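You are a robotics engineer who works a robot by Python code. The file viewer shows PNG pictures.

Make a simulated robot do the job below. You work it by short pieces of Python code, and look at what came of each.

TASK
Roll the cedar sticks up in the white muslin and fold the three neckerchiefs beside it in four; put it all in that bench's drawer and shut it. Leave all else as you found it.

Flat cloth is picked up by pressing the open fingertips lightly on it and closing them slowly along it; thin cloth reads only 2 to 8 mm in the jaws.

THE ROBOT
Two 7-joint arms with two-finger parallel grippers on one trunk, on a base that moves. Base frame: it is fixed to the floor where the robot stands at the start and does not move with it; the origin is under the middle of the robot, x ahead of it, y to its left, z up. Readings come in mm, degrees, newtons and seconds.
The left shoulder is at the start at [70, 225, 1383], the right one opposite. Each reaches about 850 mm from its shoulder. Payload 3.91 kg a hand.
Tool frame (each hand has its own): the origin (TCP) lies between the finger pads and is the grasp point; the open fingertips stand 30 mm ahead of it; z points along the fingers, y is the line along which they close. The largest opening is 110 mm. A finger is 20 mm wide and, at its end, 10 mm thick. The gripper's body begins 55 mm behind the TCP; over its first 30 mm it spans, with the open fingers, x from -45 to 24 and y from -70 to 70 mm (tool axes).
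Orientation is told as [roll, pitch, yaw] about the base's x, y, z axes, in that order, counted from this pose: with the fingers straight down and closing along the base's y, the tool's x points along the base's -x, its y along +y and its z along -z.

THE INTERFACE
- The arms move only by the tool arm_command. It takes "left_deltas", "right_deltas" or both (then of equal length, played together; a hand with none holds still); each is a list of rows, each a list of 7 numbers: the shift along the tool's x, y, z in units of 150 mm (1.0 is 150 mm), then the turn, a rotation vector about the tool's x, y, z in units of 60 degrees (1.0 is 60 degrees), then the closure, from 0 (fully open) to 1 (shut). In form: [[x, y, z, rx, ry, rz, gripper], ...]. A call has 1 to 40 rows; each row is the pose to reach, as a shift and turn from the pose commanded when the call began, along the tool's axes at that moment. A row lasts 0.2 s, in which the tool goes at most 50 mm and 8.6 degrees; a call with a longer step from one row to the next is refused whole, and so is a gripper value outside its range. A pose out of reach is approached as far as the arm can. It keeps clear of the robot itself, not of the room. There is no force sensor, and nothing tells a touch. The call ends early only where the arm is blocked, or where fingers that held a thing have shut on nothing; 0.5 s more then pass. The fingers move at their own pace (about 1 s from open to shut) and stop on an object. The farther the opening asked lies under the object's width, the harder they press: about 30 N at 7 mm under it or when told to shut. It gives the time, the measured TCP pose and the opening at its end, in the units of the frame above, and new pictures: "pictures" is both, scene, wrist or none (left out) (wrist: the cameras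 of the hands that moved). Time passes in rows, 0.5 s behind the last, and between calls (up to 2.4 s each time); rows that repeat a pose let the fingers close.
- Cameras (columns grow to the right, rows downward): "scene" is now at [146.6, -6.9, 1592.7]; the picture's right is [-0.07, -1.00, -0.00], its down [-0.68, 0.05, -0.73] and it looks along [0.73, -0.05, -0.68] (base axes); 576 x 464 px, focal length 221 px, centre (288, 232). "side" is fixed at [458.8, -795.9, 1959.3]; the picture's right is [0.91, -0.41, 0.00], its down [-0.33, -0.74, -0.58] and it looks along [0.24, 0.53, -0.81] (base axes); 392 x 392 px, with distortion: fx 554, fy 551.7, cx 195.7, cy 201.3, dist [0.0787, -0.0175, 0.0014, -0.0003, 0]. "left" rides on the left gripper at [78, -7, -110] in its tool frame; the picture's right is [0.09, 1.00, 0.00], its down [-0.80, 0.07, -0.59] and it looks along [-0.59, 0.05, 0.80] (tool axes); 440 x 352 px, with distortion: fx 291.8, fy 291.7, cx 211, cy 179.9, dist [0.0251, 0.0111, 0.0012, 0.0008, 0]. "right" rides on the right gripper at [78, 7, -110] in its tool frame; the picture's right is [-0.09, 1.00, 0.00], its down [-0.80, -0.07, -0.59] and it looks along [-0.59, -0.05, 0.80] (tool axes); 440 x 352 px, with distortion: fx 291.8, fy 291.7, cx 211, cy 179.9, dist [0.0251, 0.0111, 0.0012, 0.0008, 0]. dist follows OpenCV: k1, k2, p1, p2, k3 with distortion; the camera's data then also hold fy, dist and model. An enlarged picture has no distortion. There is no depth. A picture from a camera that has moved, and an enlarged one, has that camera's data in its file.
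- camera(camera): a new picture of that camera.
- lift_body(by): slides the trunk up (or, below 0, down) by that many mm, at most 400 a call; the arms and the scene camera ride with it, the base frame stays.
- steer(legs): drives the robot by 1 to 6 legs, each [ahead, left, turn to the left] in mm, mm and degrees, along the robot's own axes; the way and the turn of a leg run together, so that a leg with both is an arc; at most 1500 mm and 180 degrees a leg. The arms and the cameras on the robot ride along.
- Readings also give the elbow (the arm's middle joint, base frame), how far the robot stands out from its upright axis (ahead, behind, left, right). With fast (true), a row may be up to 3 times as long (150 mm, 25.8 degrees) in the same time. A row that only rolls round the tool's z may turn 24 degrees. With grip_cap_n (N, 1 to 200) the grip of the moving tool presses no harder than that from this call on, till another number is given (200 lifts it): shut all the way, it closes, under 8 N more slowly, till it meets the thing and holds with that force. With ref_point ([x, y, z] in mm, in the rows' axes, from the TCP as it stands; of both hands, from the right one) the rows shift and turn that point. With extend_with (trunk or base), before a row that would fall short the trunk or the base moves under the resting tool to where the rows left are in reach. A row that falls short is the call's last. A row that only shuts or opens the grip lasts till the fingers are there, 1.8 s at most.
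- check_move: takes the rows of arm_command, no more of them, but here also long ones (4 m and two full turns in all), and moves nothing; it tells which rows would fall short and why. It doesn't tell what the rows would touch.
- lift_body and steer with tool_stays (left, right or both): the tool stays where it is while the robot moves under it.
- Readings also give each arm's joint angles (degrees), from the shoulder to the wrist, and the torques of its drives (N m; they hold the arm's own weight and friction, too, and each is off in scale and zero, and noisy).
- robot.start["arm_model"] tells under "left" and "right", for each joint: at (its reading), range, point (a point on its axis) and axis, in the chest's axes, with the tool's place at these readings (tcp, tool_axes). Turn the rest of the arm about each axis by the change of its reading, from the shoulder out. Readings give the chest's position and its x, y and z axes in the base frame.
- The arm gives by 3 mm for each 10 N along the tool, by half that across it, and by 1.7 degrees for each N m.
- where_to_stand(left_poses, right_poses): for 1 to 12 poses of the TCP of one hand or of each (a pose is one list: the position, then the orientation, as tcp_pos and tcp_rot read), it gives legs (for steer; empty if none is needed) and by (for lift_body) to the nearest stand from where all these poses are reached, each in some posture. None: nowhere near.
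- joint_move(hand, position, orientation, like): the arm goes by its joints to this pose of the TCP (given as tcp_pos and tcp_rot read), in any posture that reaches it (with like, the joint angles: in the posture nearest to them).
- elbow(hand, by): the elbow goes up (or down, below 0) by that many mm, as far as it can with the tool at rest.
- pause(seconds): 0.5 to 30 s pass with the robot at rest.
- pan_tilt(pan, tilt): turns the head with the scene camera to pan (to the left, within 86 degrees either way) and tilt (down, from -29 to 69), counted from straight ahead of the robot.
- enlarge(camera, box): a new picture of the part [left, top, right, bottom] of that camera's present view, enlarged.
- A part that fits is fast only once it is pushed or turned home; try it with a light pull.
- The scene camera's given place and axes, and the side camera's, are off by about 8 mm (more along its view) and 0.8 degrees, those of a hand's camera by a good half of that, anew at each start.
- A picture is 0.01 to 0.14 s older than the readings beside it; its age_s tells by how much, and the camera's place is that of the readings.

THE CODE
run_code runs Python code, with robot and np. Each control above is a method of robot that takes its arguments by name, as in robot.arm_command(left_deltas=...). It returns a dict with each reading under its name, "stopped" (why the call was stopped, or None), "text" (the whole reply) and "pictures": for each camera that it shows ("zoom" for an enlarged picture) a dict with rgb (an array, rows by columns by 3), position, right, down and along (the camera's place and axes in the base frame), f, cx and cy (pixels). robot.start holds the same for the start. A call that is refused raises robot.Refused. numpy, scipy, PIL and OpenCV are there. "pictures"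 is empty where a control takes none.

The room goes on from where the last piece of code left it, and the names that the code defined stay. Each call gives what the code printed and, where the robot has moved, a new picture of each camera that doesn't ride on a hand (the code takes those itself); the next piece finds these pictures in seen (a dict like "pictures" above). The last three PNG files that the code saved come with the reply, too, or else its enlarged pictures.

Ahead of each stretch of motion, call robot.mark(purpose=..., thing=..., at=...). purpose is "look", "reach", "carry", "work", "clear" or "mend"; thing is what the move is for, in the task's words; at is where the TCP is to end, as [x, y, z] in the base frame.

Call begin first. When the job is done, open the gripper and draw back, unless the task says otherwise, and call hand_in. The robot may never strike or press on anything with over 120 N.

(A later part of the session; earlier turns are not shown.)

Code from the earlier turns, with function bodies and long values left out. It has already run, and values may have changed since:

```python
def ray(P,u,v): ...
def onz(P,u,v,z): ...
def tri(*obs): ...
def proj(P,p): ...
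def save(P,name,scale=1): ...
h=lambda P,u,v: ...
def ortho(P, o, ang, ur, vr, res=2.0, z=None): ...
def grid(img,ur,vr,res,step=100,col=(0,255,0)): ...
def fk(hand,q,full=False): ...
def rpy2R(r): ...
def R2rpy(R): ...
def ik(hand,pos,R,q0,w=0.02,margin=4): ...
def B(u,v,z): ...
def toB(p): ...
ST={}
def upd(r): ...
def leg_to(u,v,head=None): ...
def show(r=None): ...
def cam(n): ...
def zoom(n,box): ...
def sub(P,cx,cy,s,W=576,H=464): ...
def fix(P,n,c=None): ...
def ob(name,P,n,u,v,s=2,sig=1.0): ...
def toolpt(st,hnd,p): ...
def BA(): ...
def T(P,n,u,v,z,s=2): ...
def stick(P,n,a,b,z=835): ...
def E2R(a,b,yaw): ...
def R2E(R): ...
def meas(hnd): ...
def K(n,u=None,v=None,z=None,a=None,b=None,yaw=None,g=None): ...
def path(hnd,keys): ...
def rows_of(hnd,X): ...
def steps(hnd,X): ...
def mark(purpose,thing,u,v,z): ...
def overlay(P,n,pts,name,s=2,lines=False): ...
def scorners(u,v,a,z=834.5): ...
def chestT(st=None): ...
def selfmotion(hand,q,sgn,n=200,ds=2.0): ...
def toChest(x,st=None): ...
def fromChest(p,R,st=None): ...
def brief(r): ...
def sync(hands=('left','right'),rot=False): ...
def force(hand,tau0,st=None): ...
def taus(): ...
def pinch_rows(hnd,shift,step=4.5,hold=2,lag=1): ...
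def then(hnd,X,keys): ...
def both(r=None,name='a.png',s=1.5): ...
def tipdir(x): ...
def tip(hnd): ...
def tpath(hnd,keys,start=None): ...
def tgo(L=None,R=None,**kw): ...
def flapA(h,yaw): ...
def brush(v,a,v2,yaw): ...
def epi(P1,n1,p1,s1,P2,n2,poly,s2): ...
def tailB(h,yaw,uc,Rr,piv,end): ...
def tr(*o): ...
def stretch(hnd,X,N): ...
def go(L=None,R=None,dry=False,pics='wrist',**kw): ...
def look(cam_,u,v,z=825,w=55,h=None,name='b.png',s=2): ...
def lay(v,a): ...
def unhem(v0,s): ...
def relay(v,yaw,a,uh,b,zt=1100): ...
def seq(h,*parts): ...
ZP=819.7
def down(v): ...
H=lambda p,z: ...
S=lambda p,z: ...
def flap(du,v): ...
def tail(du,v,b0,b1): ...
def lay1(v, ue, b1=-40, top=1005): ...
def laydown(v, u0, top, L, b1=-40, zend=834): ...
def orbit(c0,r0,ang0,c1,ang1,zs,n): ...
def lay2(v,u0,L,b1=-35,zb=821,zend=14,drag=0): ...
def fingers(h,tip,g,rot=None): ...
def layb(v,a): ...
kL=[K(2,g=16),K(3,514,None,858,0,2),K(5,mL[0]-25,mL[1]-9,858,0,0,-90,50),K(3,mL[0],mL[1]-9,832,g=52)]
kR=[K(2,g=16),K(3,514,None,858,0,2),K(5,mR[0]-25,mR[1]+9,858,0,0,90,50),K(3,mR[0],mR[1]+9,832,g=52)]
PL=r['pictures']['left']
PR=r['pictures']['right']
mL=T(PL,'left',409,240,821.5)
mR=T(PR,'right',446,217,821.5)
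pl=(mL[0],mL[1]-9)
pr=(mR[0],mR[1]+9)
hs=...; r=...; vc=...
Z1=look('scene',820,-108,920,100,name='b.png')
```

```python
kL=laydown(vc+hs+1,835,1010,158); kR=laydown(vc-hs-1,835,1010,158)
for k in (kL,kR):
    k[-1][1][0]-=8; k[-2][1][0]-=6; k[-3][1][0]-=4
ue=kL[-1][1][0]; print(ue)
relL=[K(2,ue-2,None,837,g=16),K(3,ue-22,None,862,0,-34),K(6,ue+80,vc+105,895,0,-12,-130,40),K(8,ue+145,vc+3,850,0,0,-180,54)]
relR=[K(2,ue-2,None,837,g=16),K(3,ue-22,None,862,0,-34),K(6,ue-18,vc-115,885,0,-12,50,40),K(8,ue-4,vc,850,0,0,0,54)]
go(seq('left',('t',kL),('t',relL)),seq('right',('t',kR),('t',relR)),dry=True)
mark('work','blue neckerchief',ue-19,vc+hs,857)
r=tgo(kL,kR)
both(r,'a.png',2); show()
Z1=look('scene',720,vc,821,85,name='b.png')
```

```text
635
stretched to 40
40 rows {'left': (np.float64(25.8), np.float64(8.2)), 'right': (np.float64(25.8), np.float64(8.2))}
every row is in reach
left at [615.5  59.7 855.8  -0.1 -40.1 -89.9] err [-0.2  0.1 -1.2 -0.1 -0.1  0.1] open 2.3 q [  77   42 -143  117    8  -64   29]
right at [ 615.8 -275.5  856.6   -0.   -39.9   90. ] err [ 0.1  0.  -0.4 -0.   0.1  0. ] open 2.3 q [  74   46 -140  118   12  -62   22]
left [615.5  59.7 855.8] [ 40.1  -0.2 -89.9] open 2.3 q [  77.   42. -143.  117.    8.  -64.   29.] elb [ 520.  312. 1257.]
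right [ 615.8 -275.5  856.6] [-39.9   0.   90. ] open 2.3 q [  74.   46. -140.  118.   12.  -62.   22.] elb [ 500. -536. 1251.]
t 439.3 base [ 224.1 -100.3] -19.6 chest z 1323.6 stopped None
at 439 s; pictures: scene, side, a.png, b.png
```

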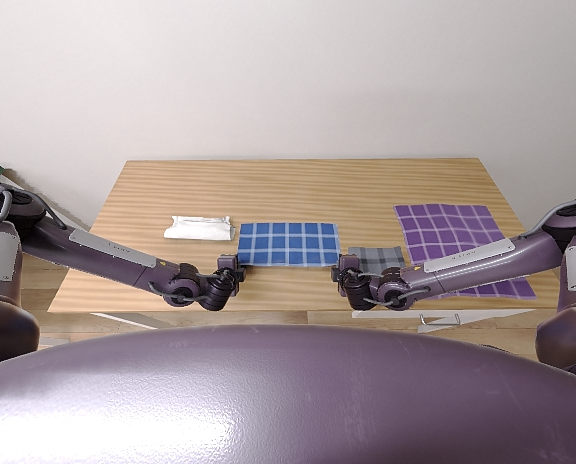

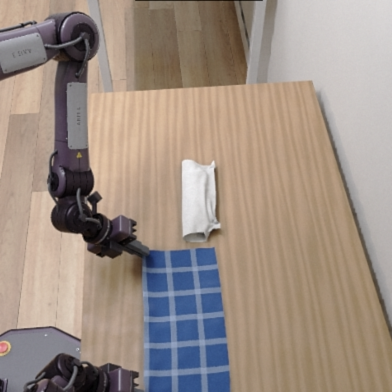

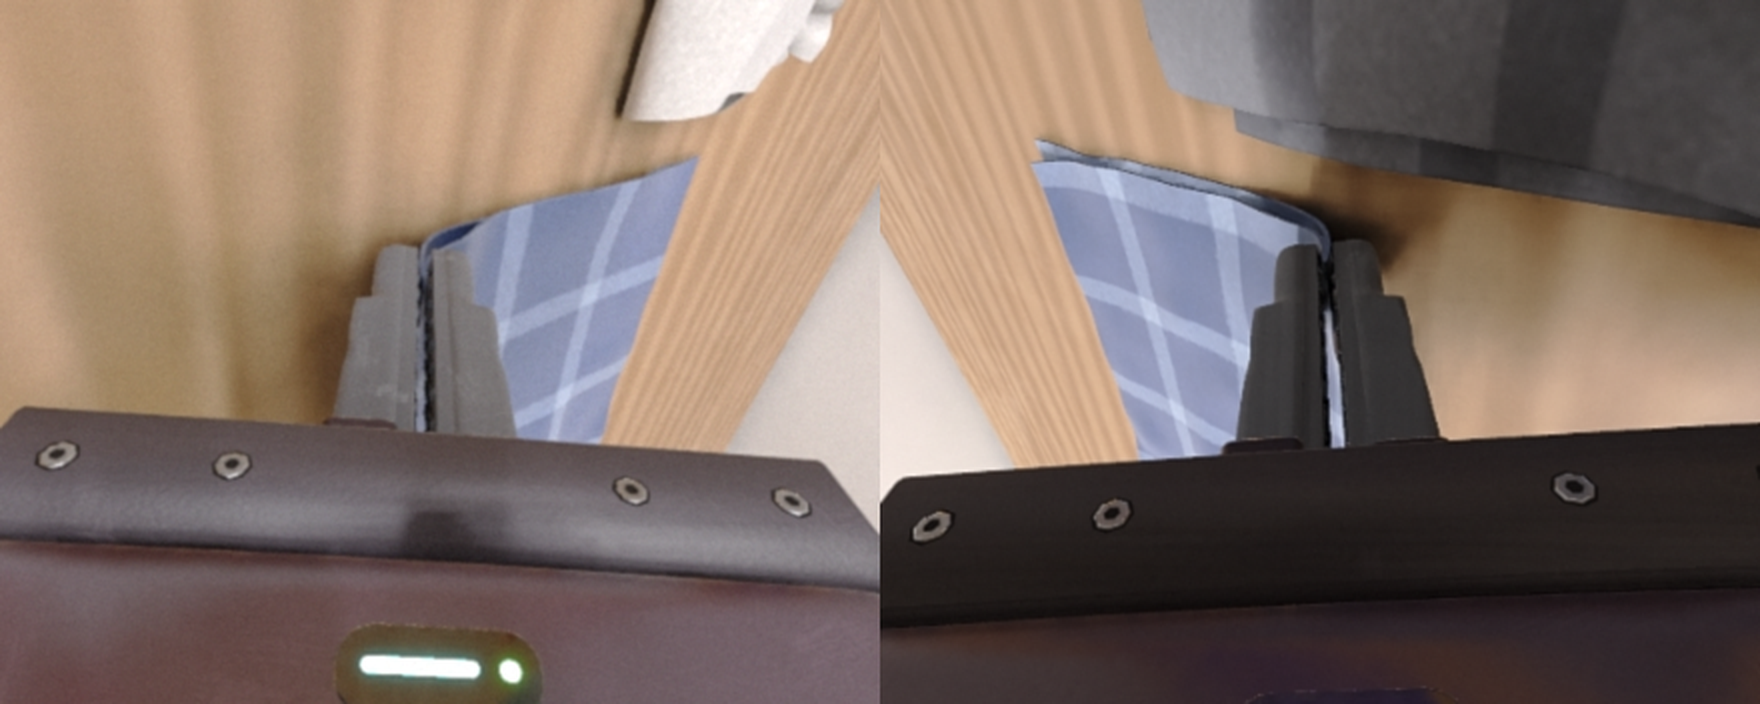

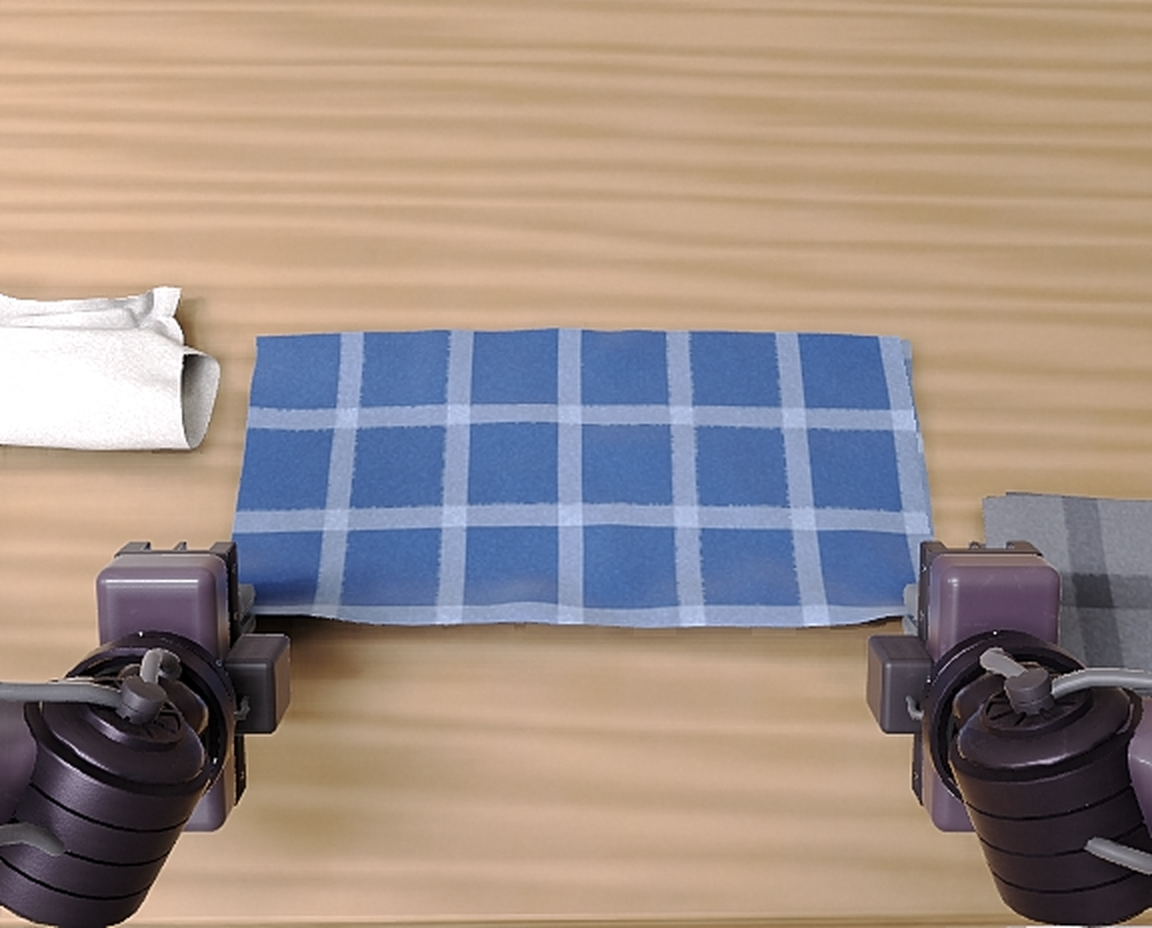

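```python
f=T(Z1,'scene',581,328,823); n=T(Z1,'scene',583,622,828); print(f,n,[T(Z1,'scene',*p,823) for p in [(258,337),(900,337),(910,340)]])
relL[-1]=K(8,f[0]-18,f[1],848,0,0,-180,54); relR[-1]=K(8,n[0]+8,n[1],850,0,0,0,54)
mark('reach','blue neckerchief',f[0]-18,f[1],878)
r=tgo(relL,relR)
both(r,'a.png',2); show()
PL=r['pictures']['left']; PR=r['pictures']['right']
Z1=look('scene',720,vc,821,85,name='b.png')
```

```text
[ 804.4 -107.2  823. ] [ 629.1 -108.7  828. ] [array([798.1,  70.4, 823. ]), array([ 799. , -282.5,  823. ]), array([ 797. , -287.8,  823. ])]
stretched to 23
left at [ 785.7 -107.1  877.5   -0.3   -0.1  180. ] err [ -0.7   0.2  -0.5  -0.3  -0.1 360. ] open 54.8 q [  76   -5 -106   41  -69    1  -42]
right at [ 637.6 -109.3  880.1    0.    -0.2    0.1] err [ 0.4 -0.7  0.1  0.  -0.2  0.1] open 54.5 q [ 70  14 -98  86 -75 -19 162]
left [ 785.7 -107.1  877.5] [  0.3   0.1 180. ] open 54.8 q [  76.   -5. -106.   41.  -69.    1.  -42.] elb [ 584.   77. 1245.]
right [ 637.6 -109.3  880.1] [ 0.  -0.2  0.1] open 54.5 q [ 70.  14. -98.  86. -75. -19. 162.] elb [ 572. -380. 1218.]
t 445.9 base [ 224.1 -100.3] -19.6 chest z 1323.3 stopped None
at 446 s; pictures: scene, side, a.png, b.png
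```

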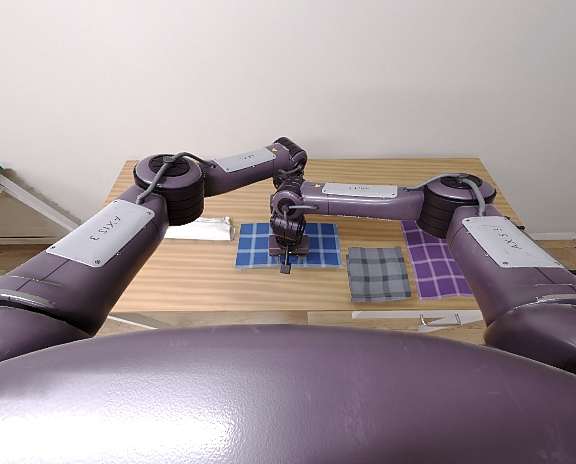

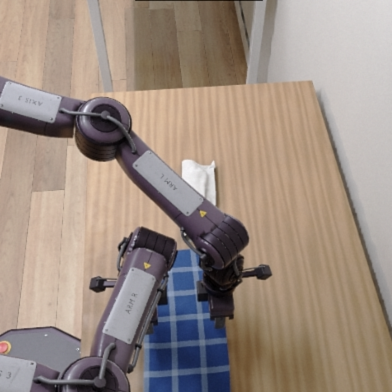

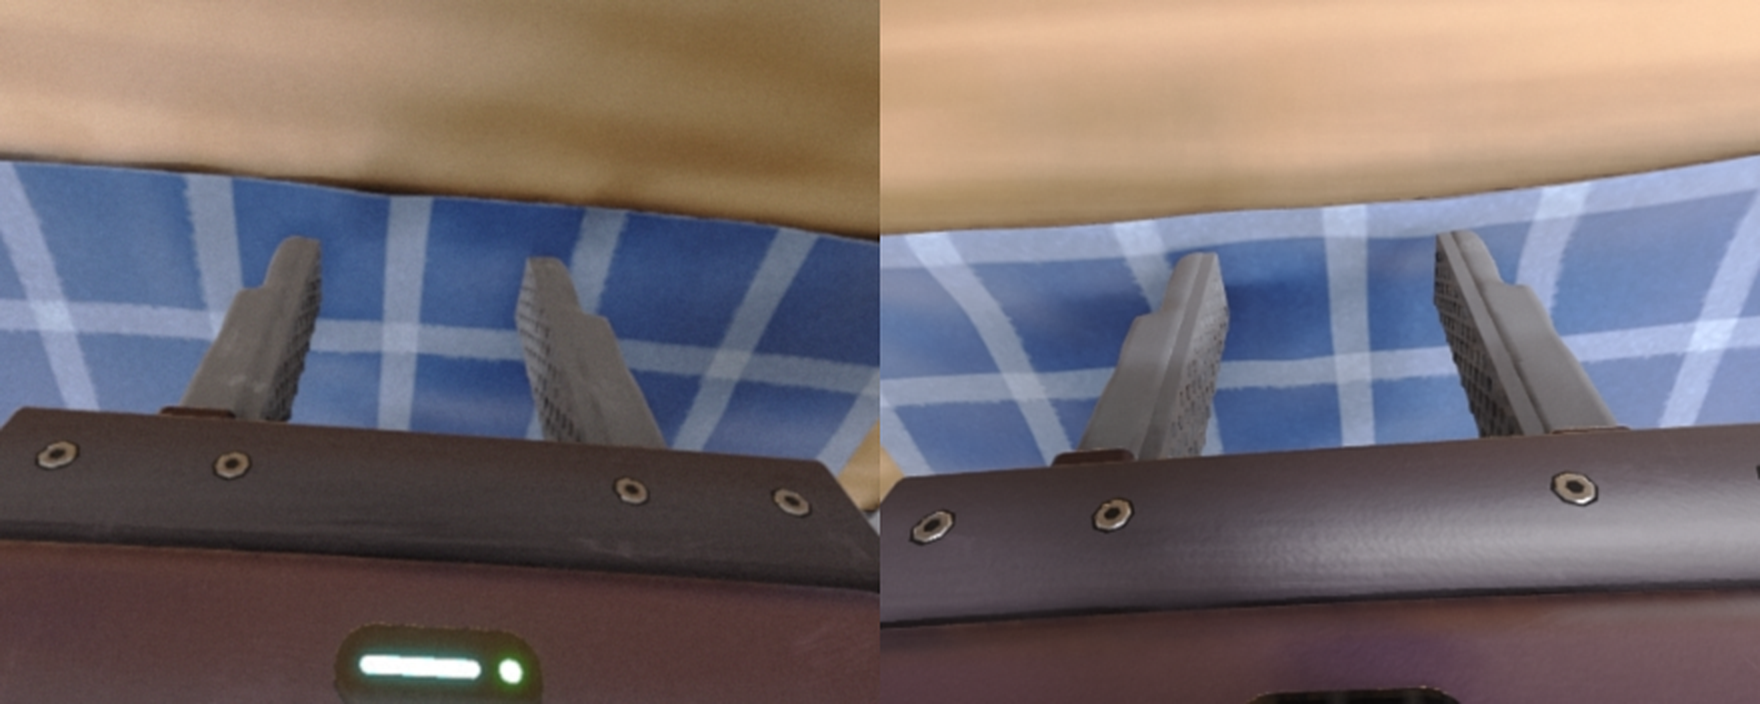

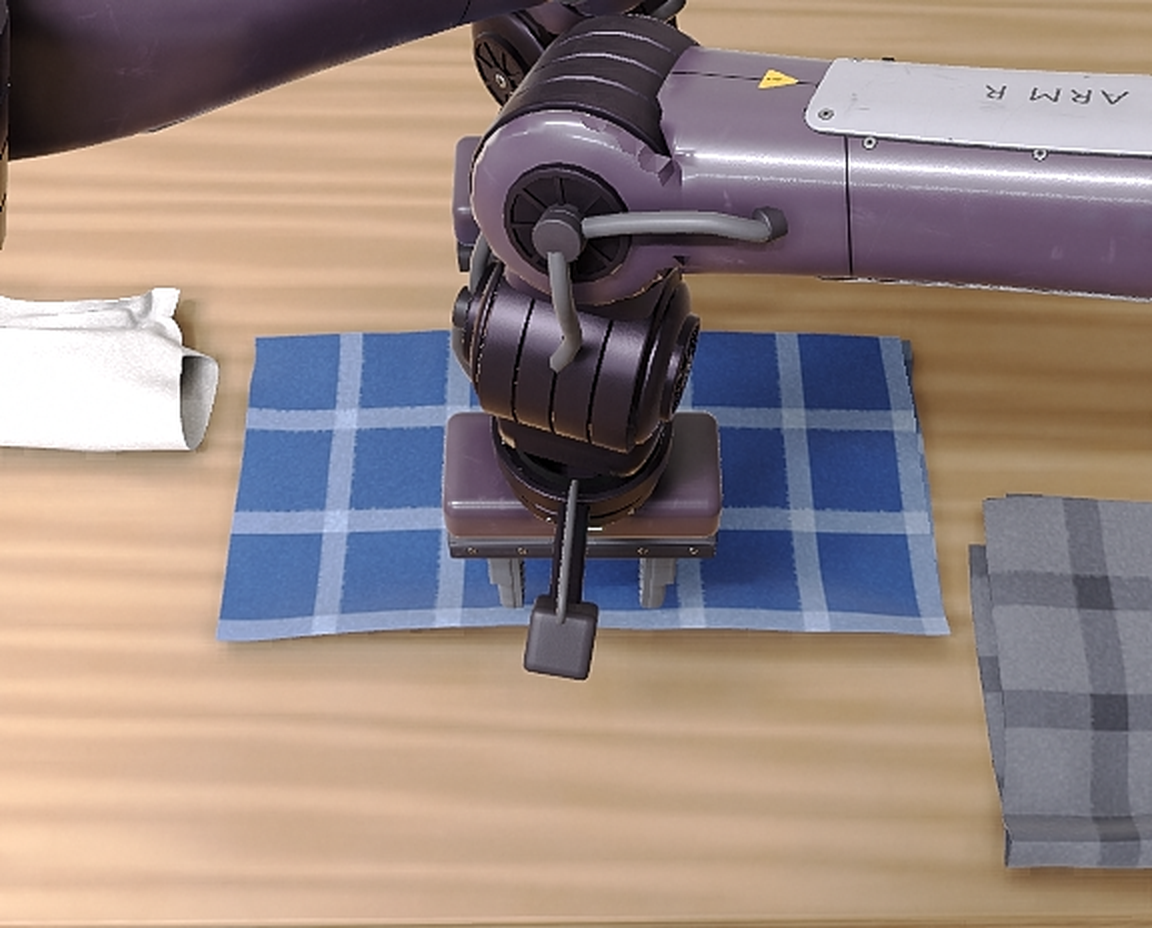

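```python
f=T(PL,'left',431,197,824); n=T(PR,'right',443,208,828); print(f,n)
pl=(f[0]-18,f[1]-5); pr=(n[0]+9,n[1]-4)
c0=(np.array(pl)+pr)/2; r0=np.linalg.norm(np.array(pl)-pr)/2+1.5; print(c0,r0)
vp=-170
upL=[K(2,z=845),K(4,pl[0]+1,pl[1],960)]; upR=[K(2,z=845),K(4,pr[0]-1,pr[1],960)]
oL,oR=orbit(c0,r0,0,(795,vp),90,[1000,1008,1008,1005],[3,3,3,4])
kL=lay2(vp+r0+1,795,160,b1=-38,drag=8); kR=lay2(vp-r0-1,795,160,b1=-38,drag=8)
go(seq('left',('t',[K(3,*pl,ZP+.8)]),('t',upL+oL),('t',kL)),seq('right',('t',[K(3,*pr,ZP+.8)]),('t',upR+oR),('t',kR)),dry=True)
mark('reach','blue neckerchief',*pl,851)
r=go(seq('left',('t',[K(3,*pl,826),K(1,z=ZP+.6),K(1)]),('p',(0,0),4.0)),seq('right',('t',[K(3,*pr,826),K(1,z=ZP+.6),K(1)]),('p',(0,0),4.0)))
print(ST['left_opening'],ST['right_opening'])
both(r,'c.png',2)
if ST['left_opening']>3.0 and ST['right_opening']>0.9:
    mark('work','blue neckerchief',795,vp+r0,1035)
    r=tgo(upL+oL,upR+oR)
    both(r,'a.png',2); show()
    Z1=look('scene',785,vp,920,80,name='b.png')
```

```text
[ 800.4 -109.4  824. ] [ 628.  -109.7  828. ]
[ 709.7 -114. ] 74.1741285942633
stretched to 42
(sub-sampled from 42 )
40 rows {'left': (np.float64(42.1), np.float64(9.0)), 'right': (np.float64(42.1), np.float64(9.0))}
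every row is in reach
left at [ 782.6 -114.1  852.7   -0.2   -0.2  180. ] err [  0.2   0.2   2.4  -0.2  -0.2 360. ] open 10.6 q [  72   -9 -108   34  -67    2  -44]
right at [ 638.5 -113.9  852.5   -0.1   -0.3    0.2] err [ 1.5 -0.2  2.2 -0.1 -0.3  0.2] open 10.6 q [  67   13 -100   83  -72  -21  158]
10.6 10.6
stretched to 22
left at [ 794.1  -95.8 1035.1   -0.3   -0.1  -90. ] err [-0.9  0.   0.1 -0.3 -0.1 -0. ] open 2.6 q [ 100    2 -113   62  -73   19   62]
right at [ 796.6 -244.6 1034.4    0.3    0.1   90.2] err [ 1.6 -0.4 -0.6  0.3  0.1  0.2] open 3.3 q [ 109   19 -127   78  -63   24   59]
left [ 794.1  -95.8 1035.1] [  0.1  -0.3 -90. ] open 2.6 q [ 100.    2. -113.   62.  -73.   19.   62.] elb [ 594.  113. 1367.]
right [ 796.6 -244.6 1034.4] [ 0.1 -0.3 90.2] open 3.3 q [ 109.   19. -127.   78.  -63.   24.   59.] elb [ 572. -411. 1406.]
t 460.0 base [ 224.1 -100.3] -19.6 chest z 1322.9 stopped None
at 461 s; pictures: scene, side, c.png, a.png, b.png
```

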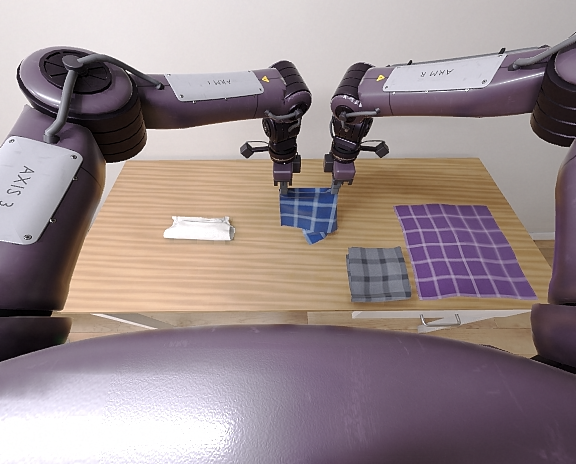

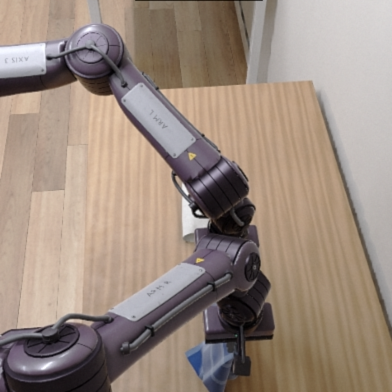

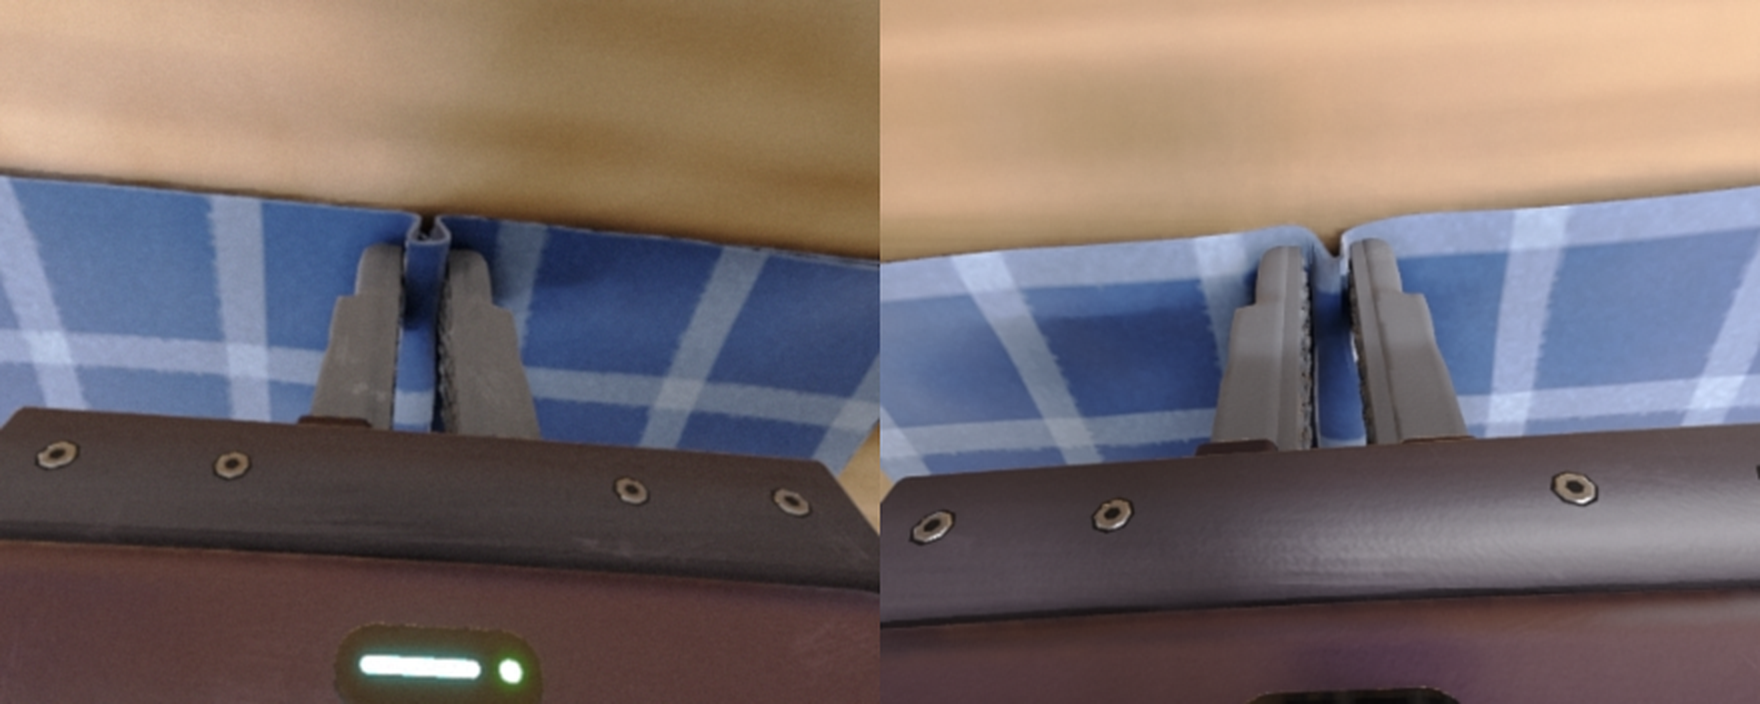

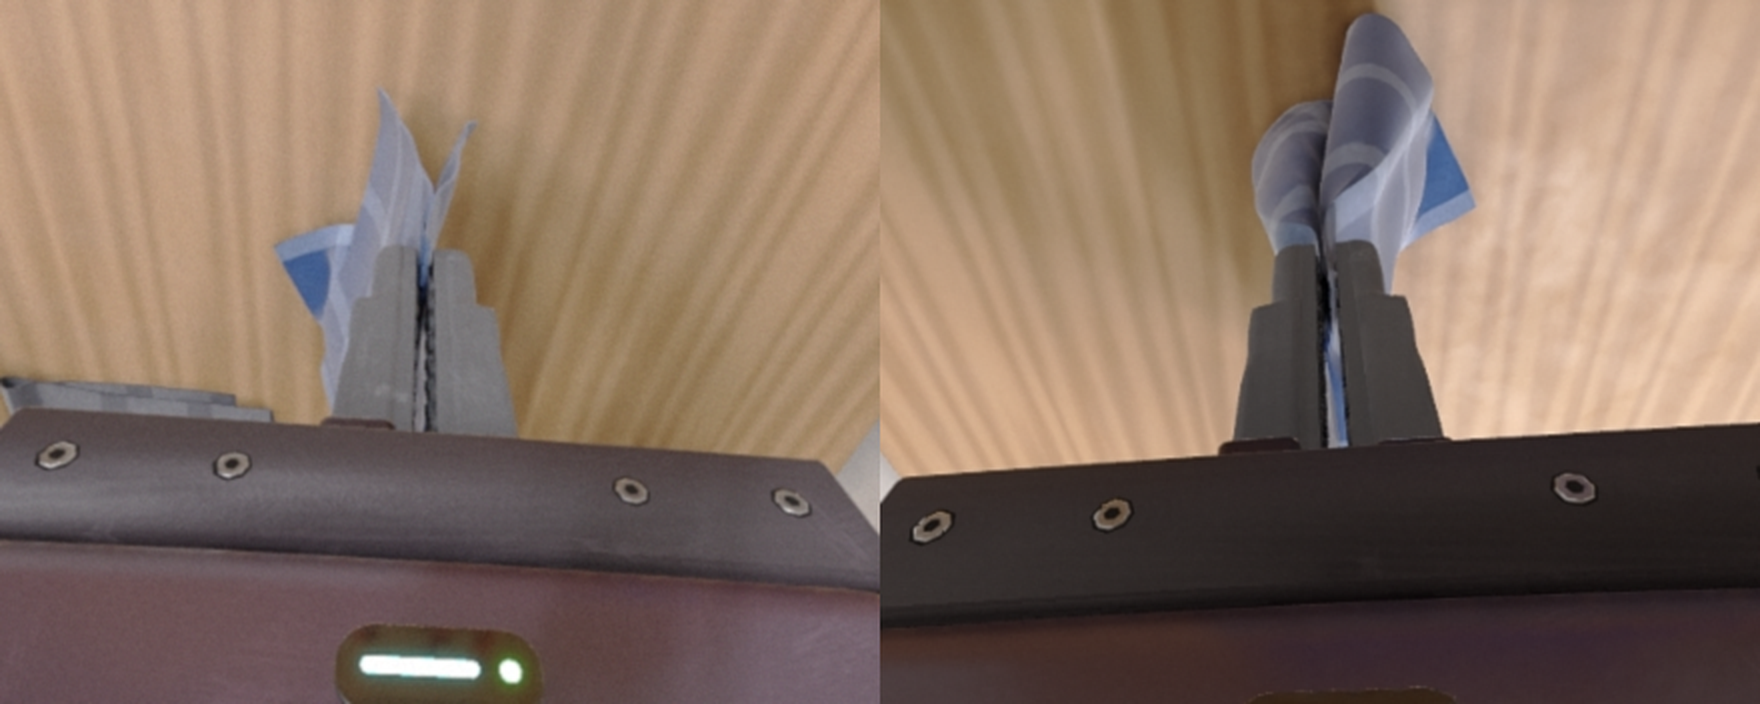

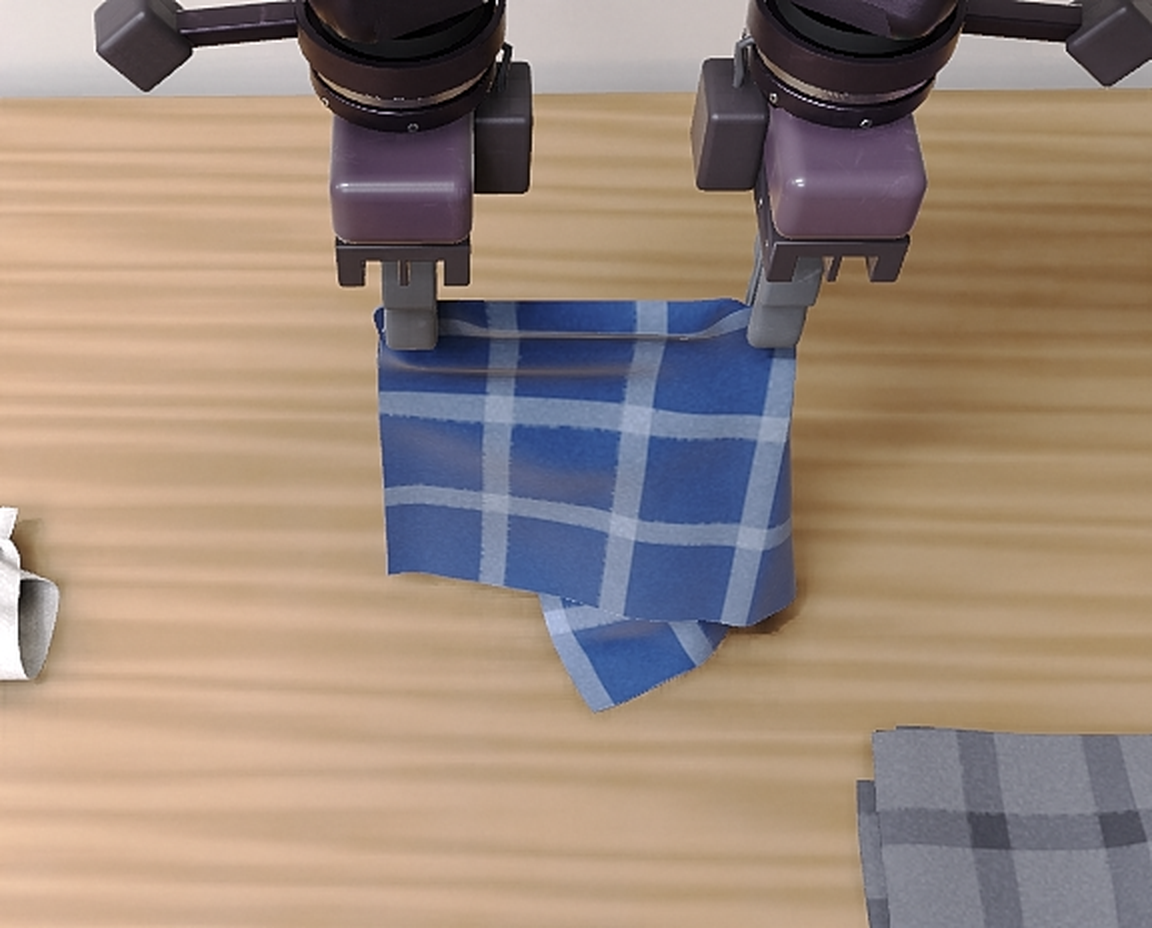

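```python
kL=[K(3),K(5,770,-120,1110,-8,-5),K(6,720,-170,1235,-25,-10)]
kR=[K(2,g=20),K(3,795,-275,1030,g=40),K(9,715,-400,1000,10,0,g=50)]
tgo(kL,kR,dry=True)
mark('mend','blue neckerchief',715,-157,1262)
r=tgo(kL,kR)
both(r,'a.png',2); show()
Z1=look('scene',720,-170,1000,110,name='b.png')
Z2=look('side',720,-170,950,130,name='c.png')
```

```text
14 rows {'left': (np.float64(30.5), np.float64(4.0)), 'right': (np.float64(23.6), np.float64(1.7))}
every row is in reach
left at [ 713.2 -156.5 1262.6  -25.1   -9.9  -90.1] err [-1.6  1.   0.8 -0.1  0.1 -0.1] open 2.6 q [118  23 -92  97 -68  21  87]
right at [ 715.9 -406.6 1028.3    9.9   -0.1   90.1] err [ 0.9 -1.3 -1.2 -0.1 -0.1  0.1] open 49.5 q [ 110   58 -124   97  -66   16   39]
left [ 713.2 -156.5 1262.6] [  9.9 -25.1 -90.1] open 2.6 q [118.  23. -92.  97. -68.  21.  87.] elb [ 548.  221. 1455.]
right [ 715.9 -406.6 1028.3] [-0.1 -9.9 90.1] open 49.5 q [ 110.   58. -124.   97.  -66.   16.   39.] elb [ 461. -573. 1373.]
t 465.0 base [ 224.1 -100.3] -19.6 chest z 1322.2 stopped None
at 466 s; pictures: scene, side, a.png, b.png, c.png
```

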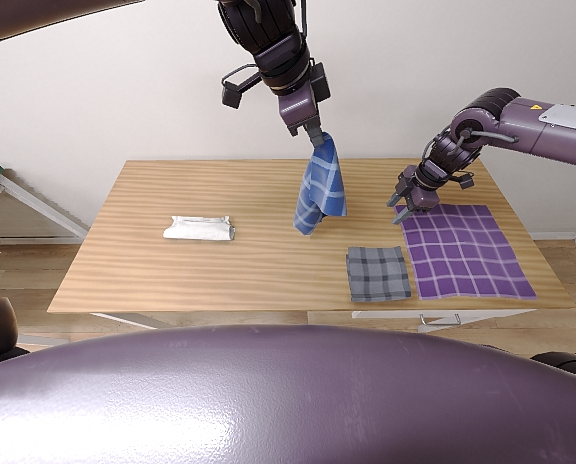

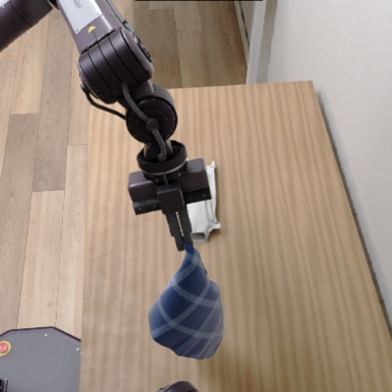

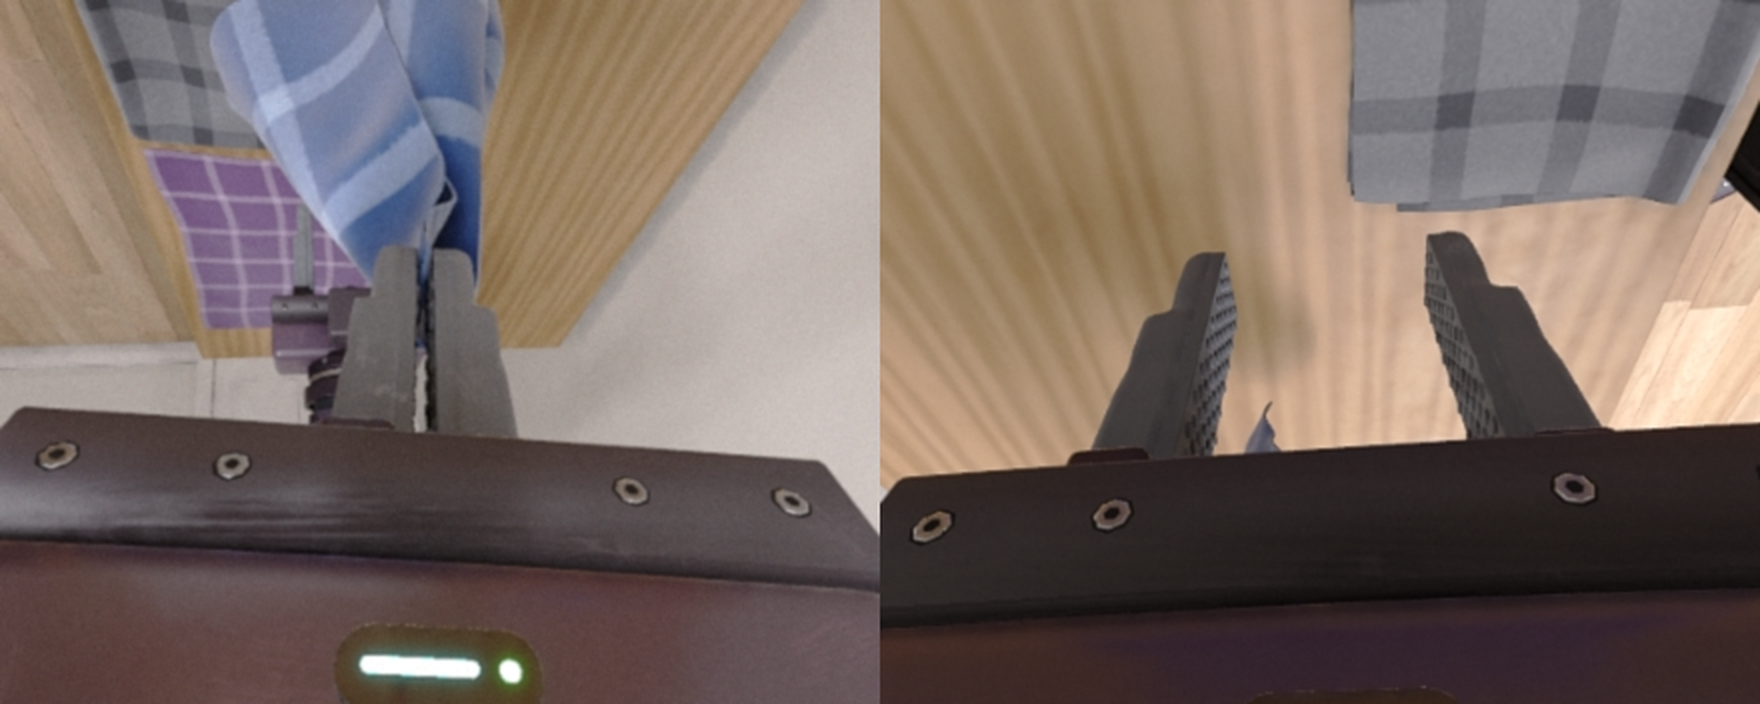

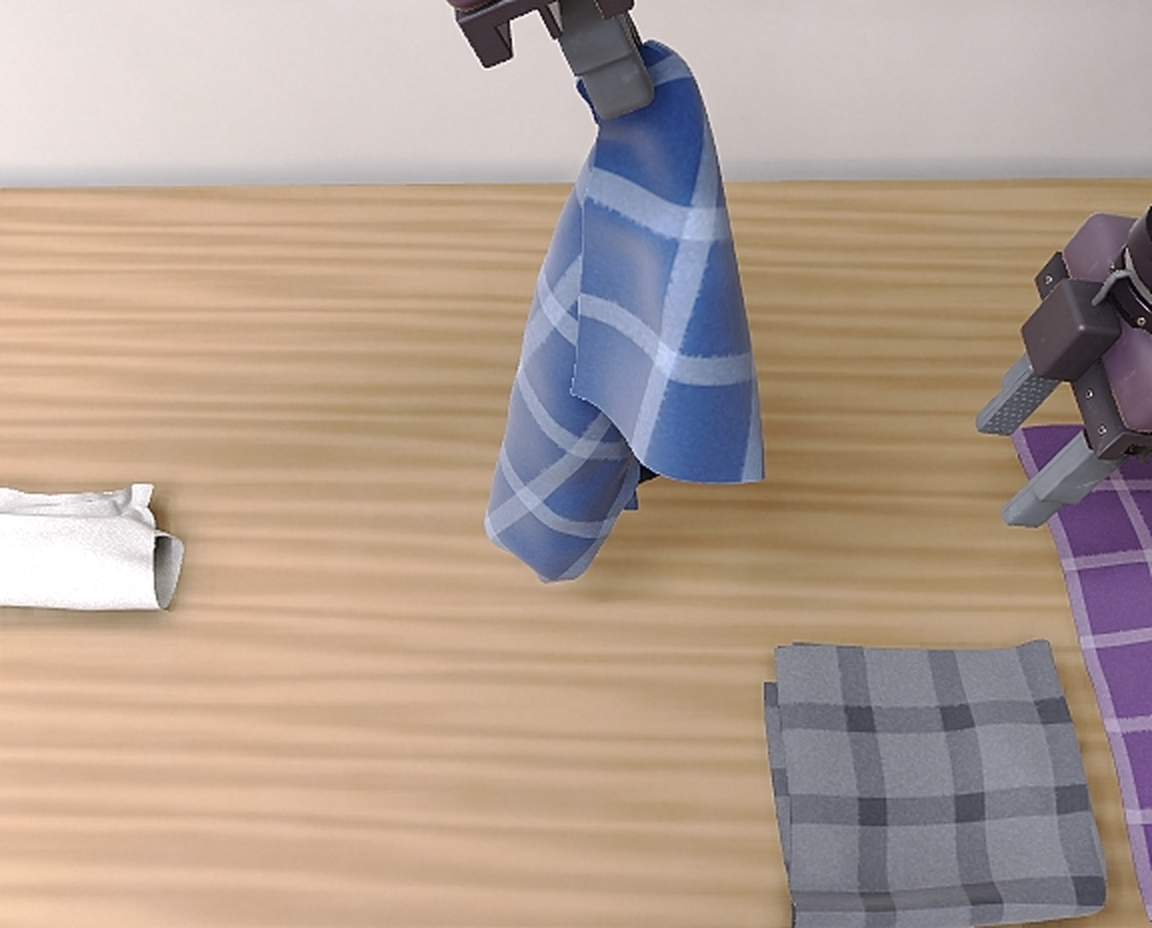

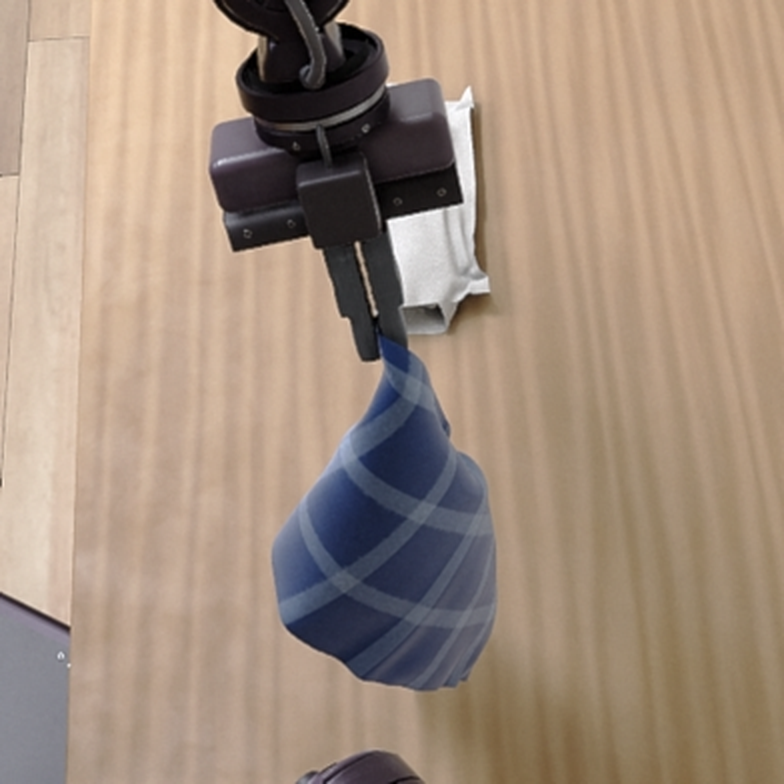

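```python
kL=[K(3,735,-175,1205,-25,-10),K(4,700,-125,1150,-25,-10),K(5,620,-20,1040,-28,-8),K(3,585,30,985,-30,-5)]
tgo(kL,None,dry=True)
mark('mend','blue neckerchief',582,45,1011)
r=tgo(kL,None)
both(None,'a.png',2); show()
Z1=look('scene',680,-90,850,70,name='b.png')
Z2=look('side',680,-90,850,110,name='c.png')
```

```text
15 rows {'left': (np.float64(37.7), np.float64(1.5))}
every row is in reach
left at [ 581.6   46.6 1010.1  -30.    -5.3  -90. ] err [-0.8  1.7 -0.8  0.  -0.3 -0. ] open 2.6 q [  90   74 -110  132  -47    0   54]
left [ 581.6   46.6 1010.1] [  5.3 -30.  -90. ] open 2.6 q [  90.   74. -110.  132.  -47.   -0.   54.] elb [ 397.  406. 1317.]
right [ 716.2 -405.3 1028.6] [-0.1 -9.9 90.1] open 49.5 q [ 110.   58. -124.   97.  -66.   16.   39.] elb [ 463. -572. 1374.]
t 470.1 base [ 224.1 -100.3] -19.6 chest z 1323.9 stopped None
at 471 s; pictures: scene, side, a.png, b.png, c.png
```

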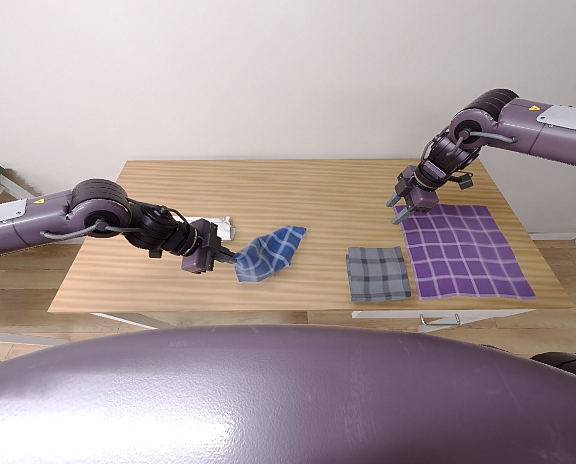

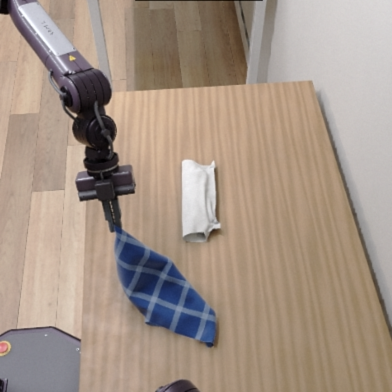

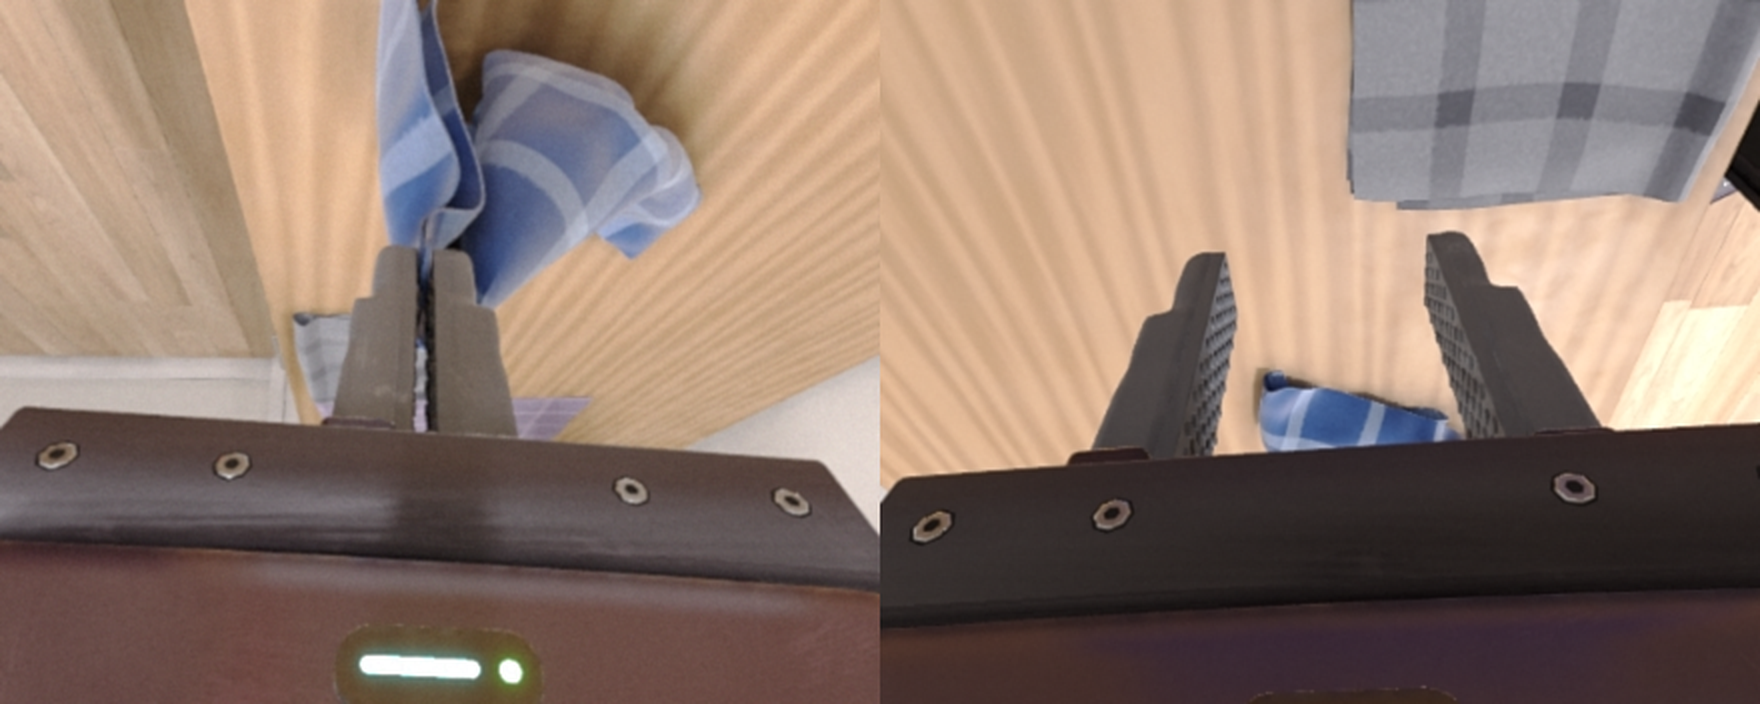

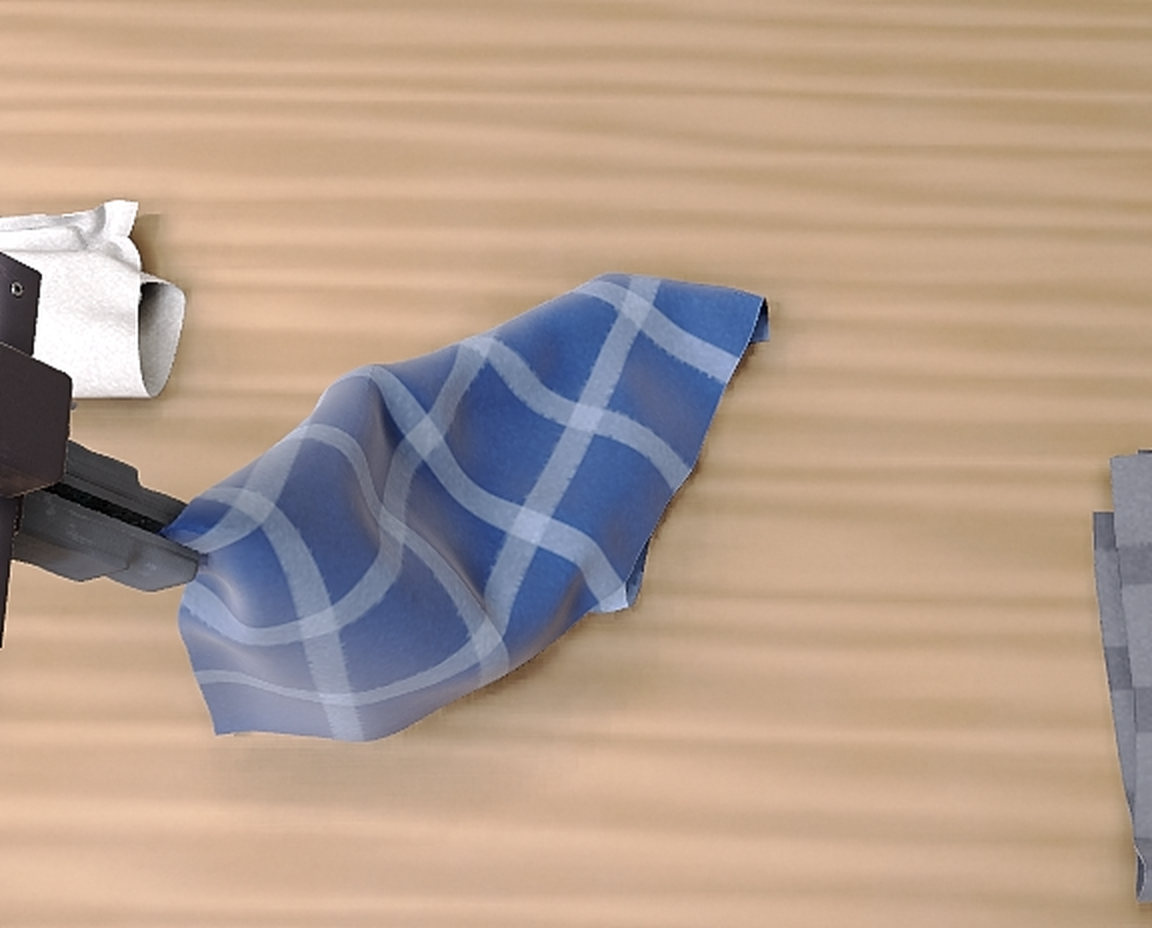

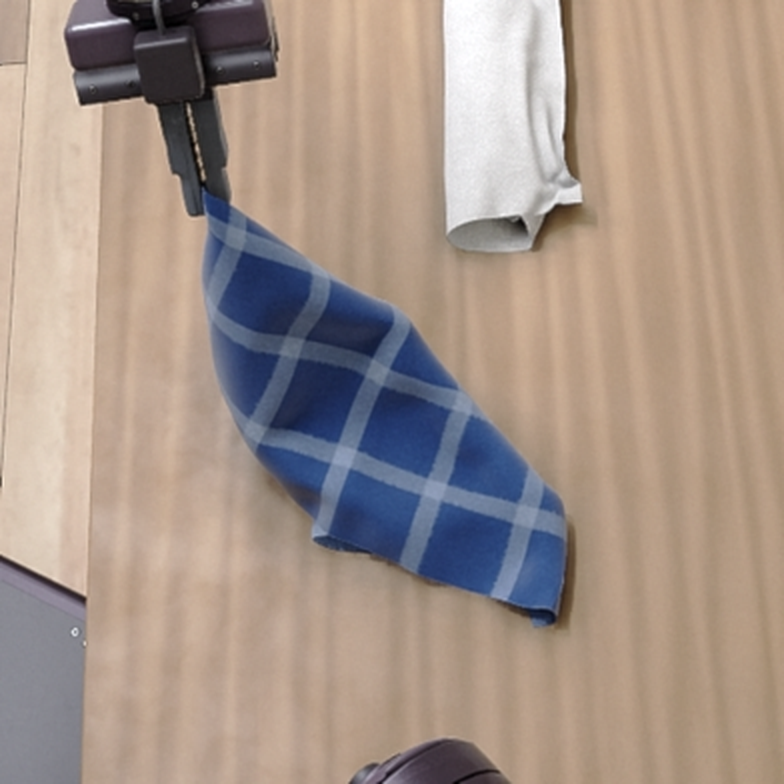

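```python
print('A',[T(Z1,'scene',217,735,z) for z in (821,840,860)])
print('C',tr((Z1,'scene',766,298,2),(Z2,'side',557,612,2)),tr((Z1,'scene',767,341,2),(Z2,'side',535,628,2)))
print('mid',tr((Z1,'scene',627,608,2),(Z2,'side',314,538,2)))
Zc=look('side',765,-175,825,30,name='c.png'); Zc2=look('scene',765,-175,825,18,name='b.png')
save(zoom('right',[160,160,300,240]),'a.png',2.5)
```

```text
A [array([577.9,  51.4, 821. ]), array([571.6,  47. , 840. ]), array([565. ,  42.4, 860. ])]
C (array([ 772.6, -170. ,  834.2]), array([0.6, 0.6])) (array([ 760.2, -171.7,  816.9]), array([0.2, 0.2]))
mid (array([ 630.1, -109.1,  825.3]), array([0.3, 0.3]))
at 472 s; pictures: c.png, b.png, a.png
```

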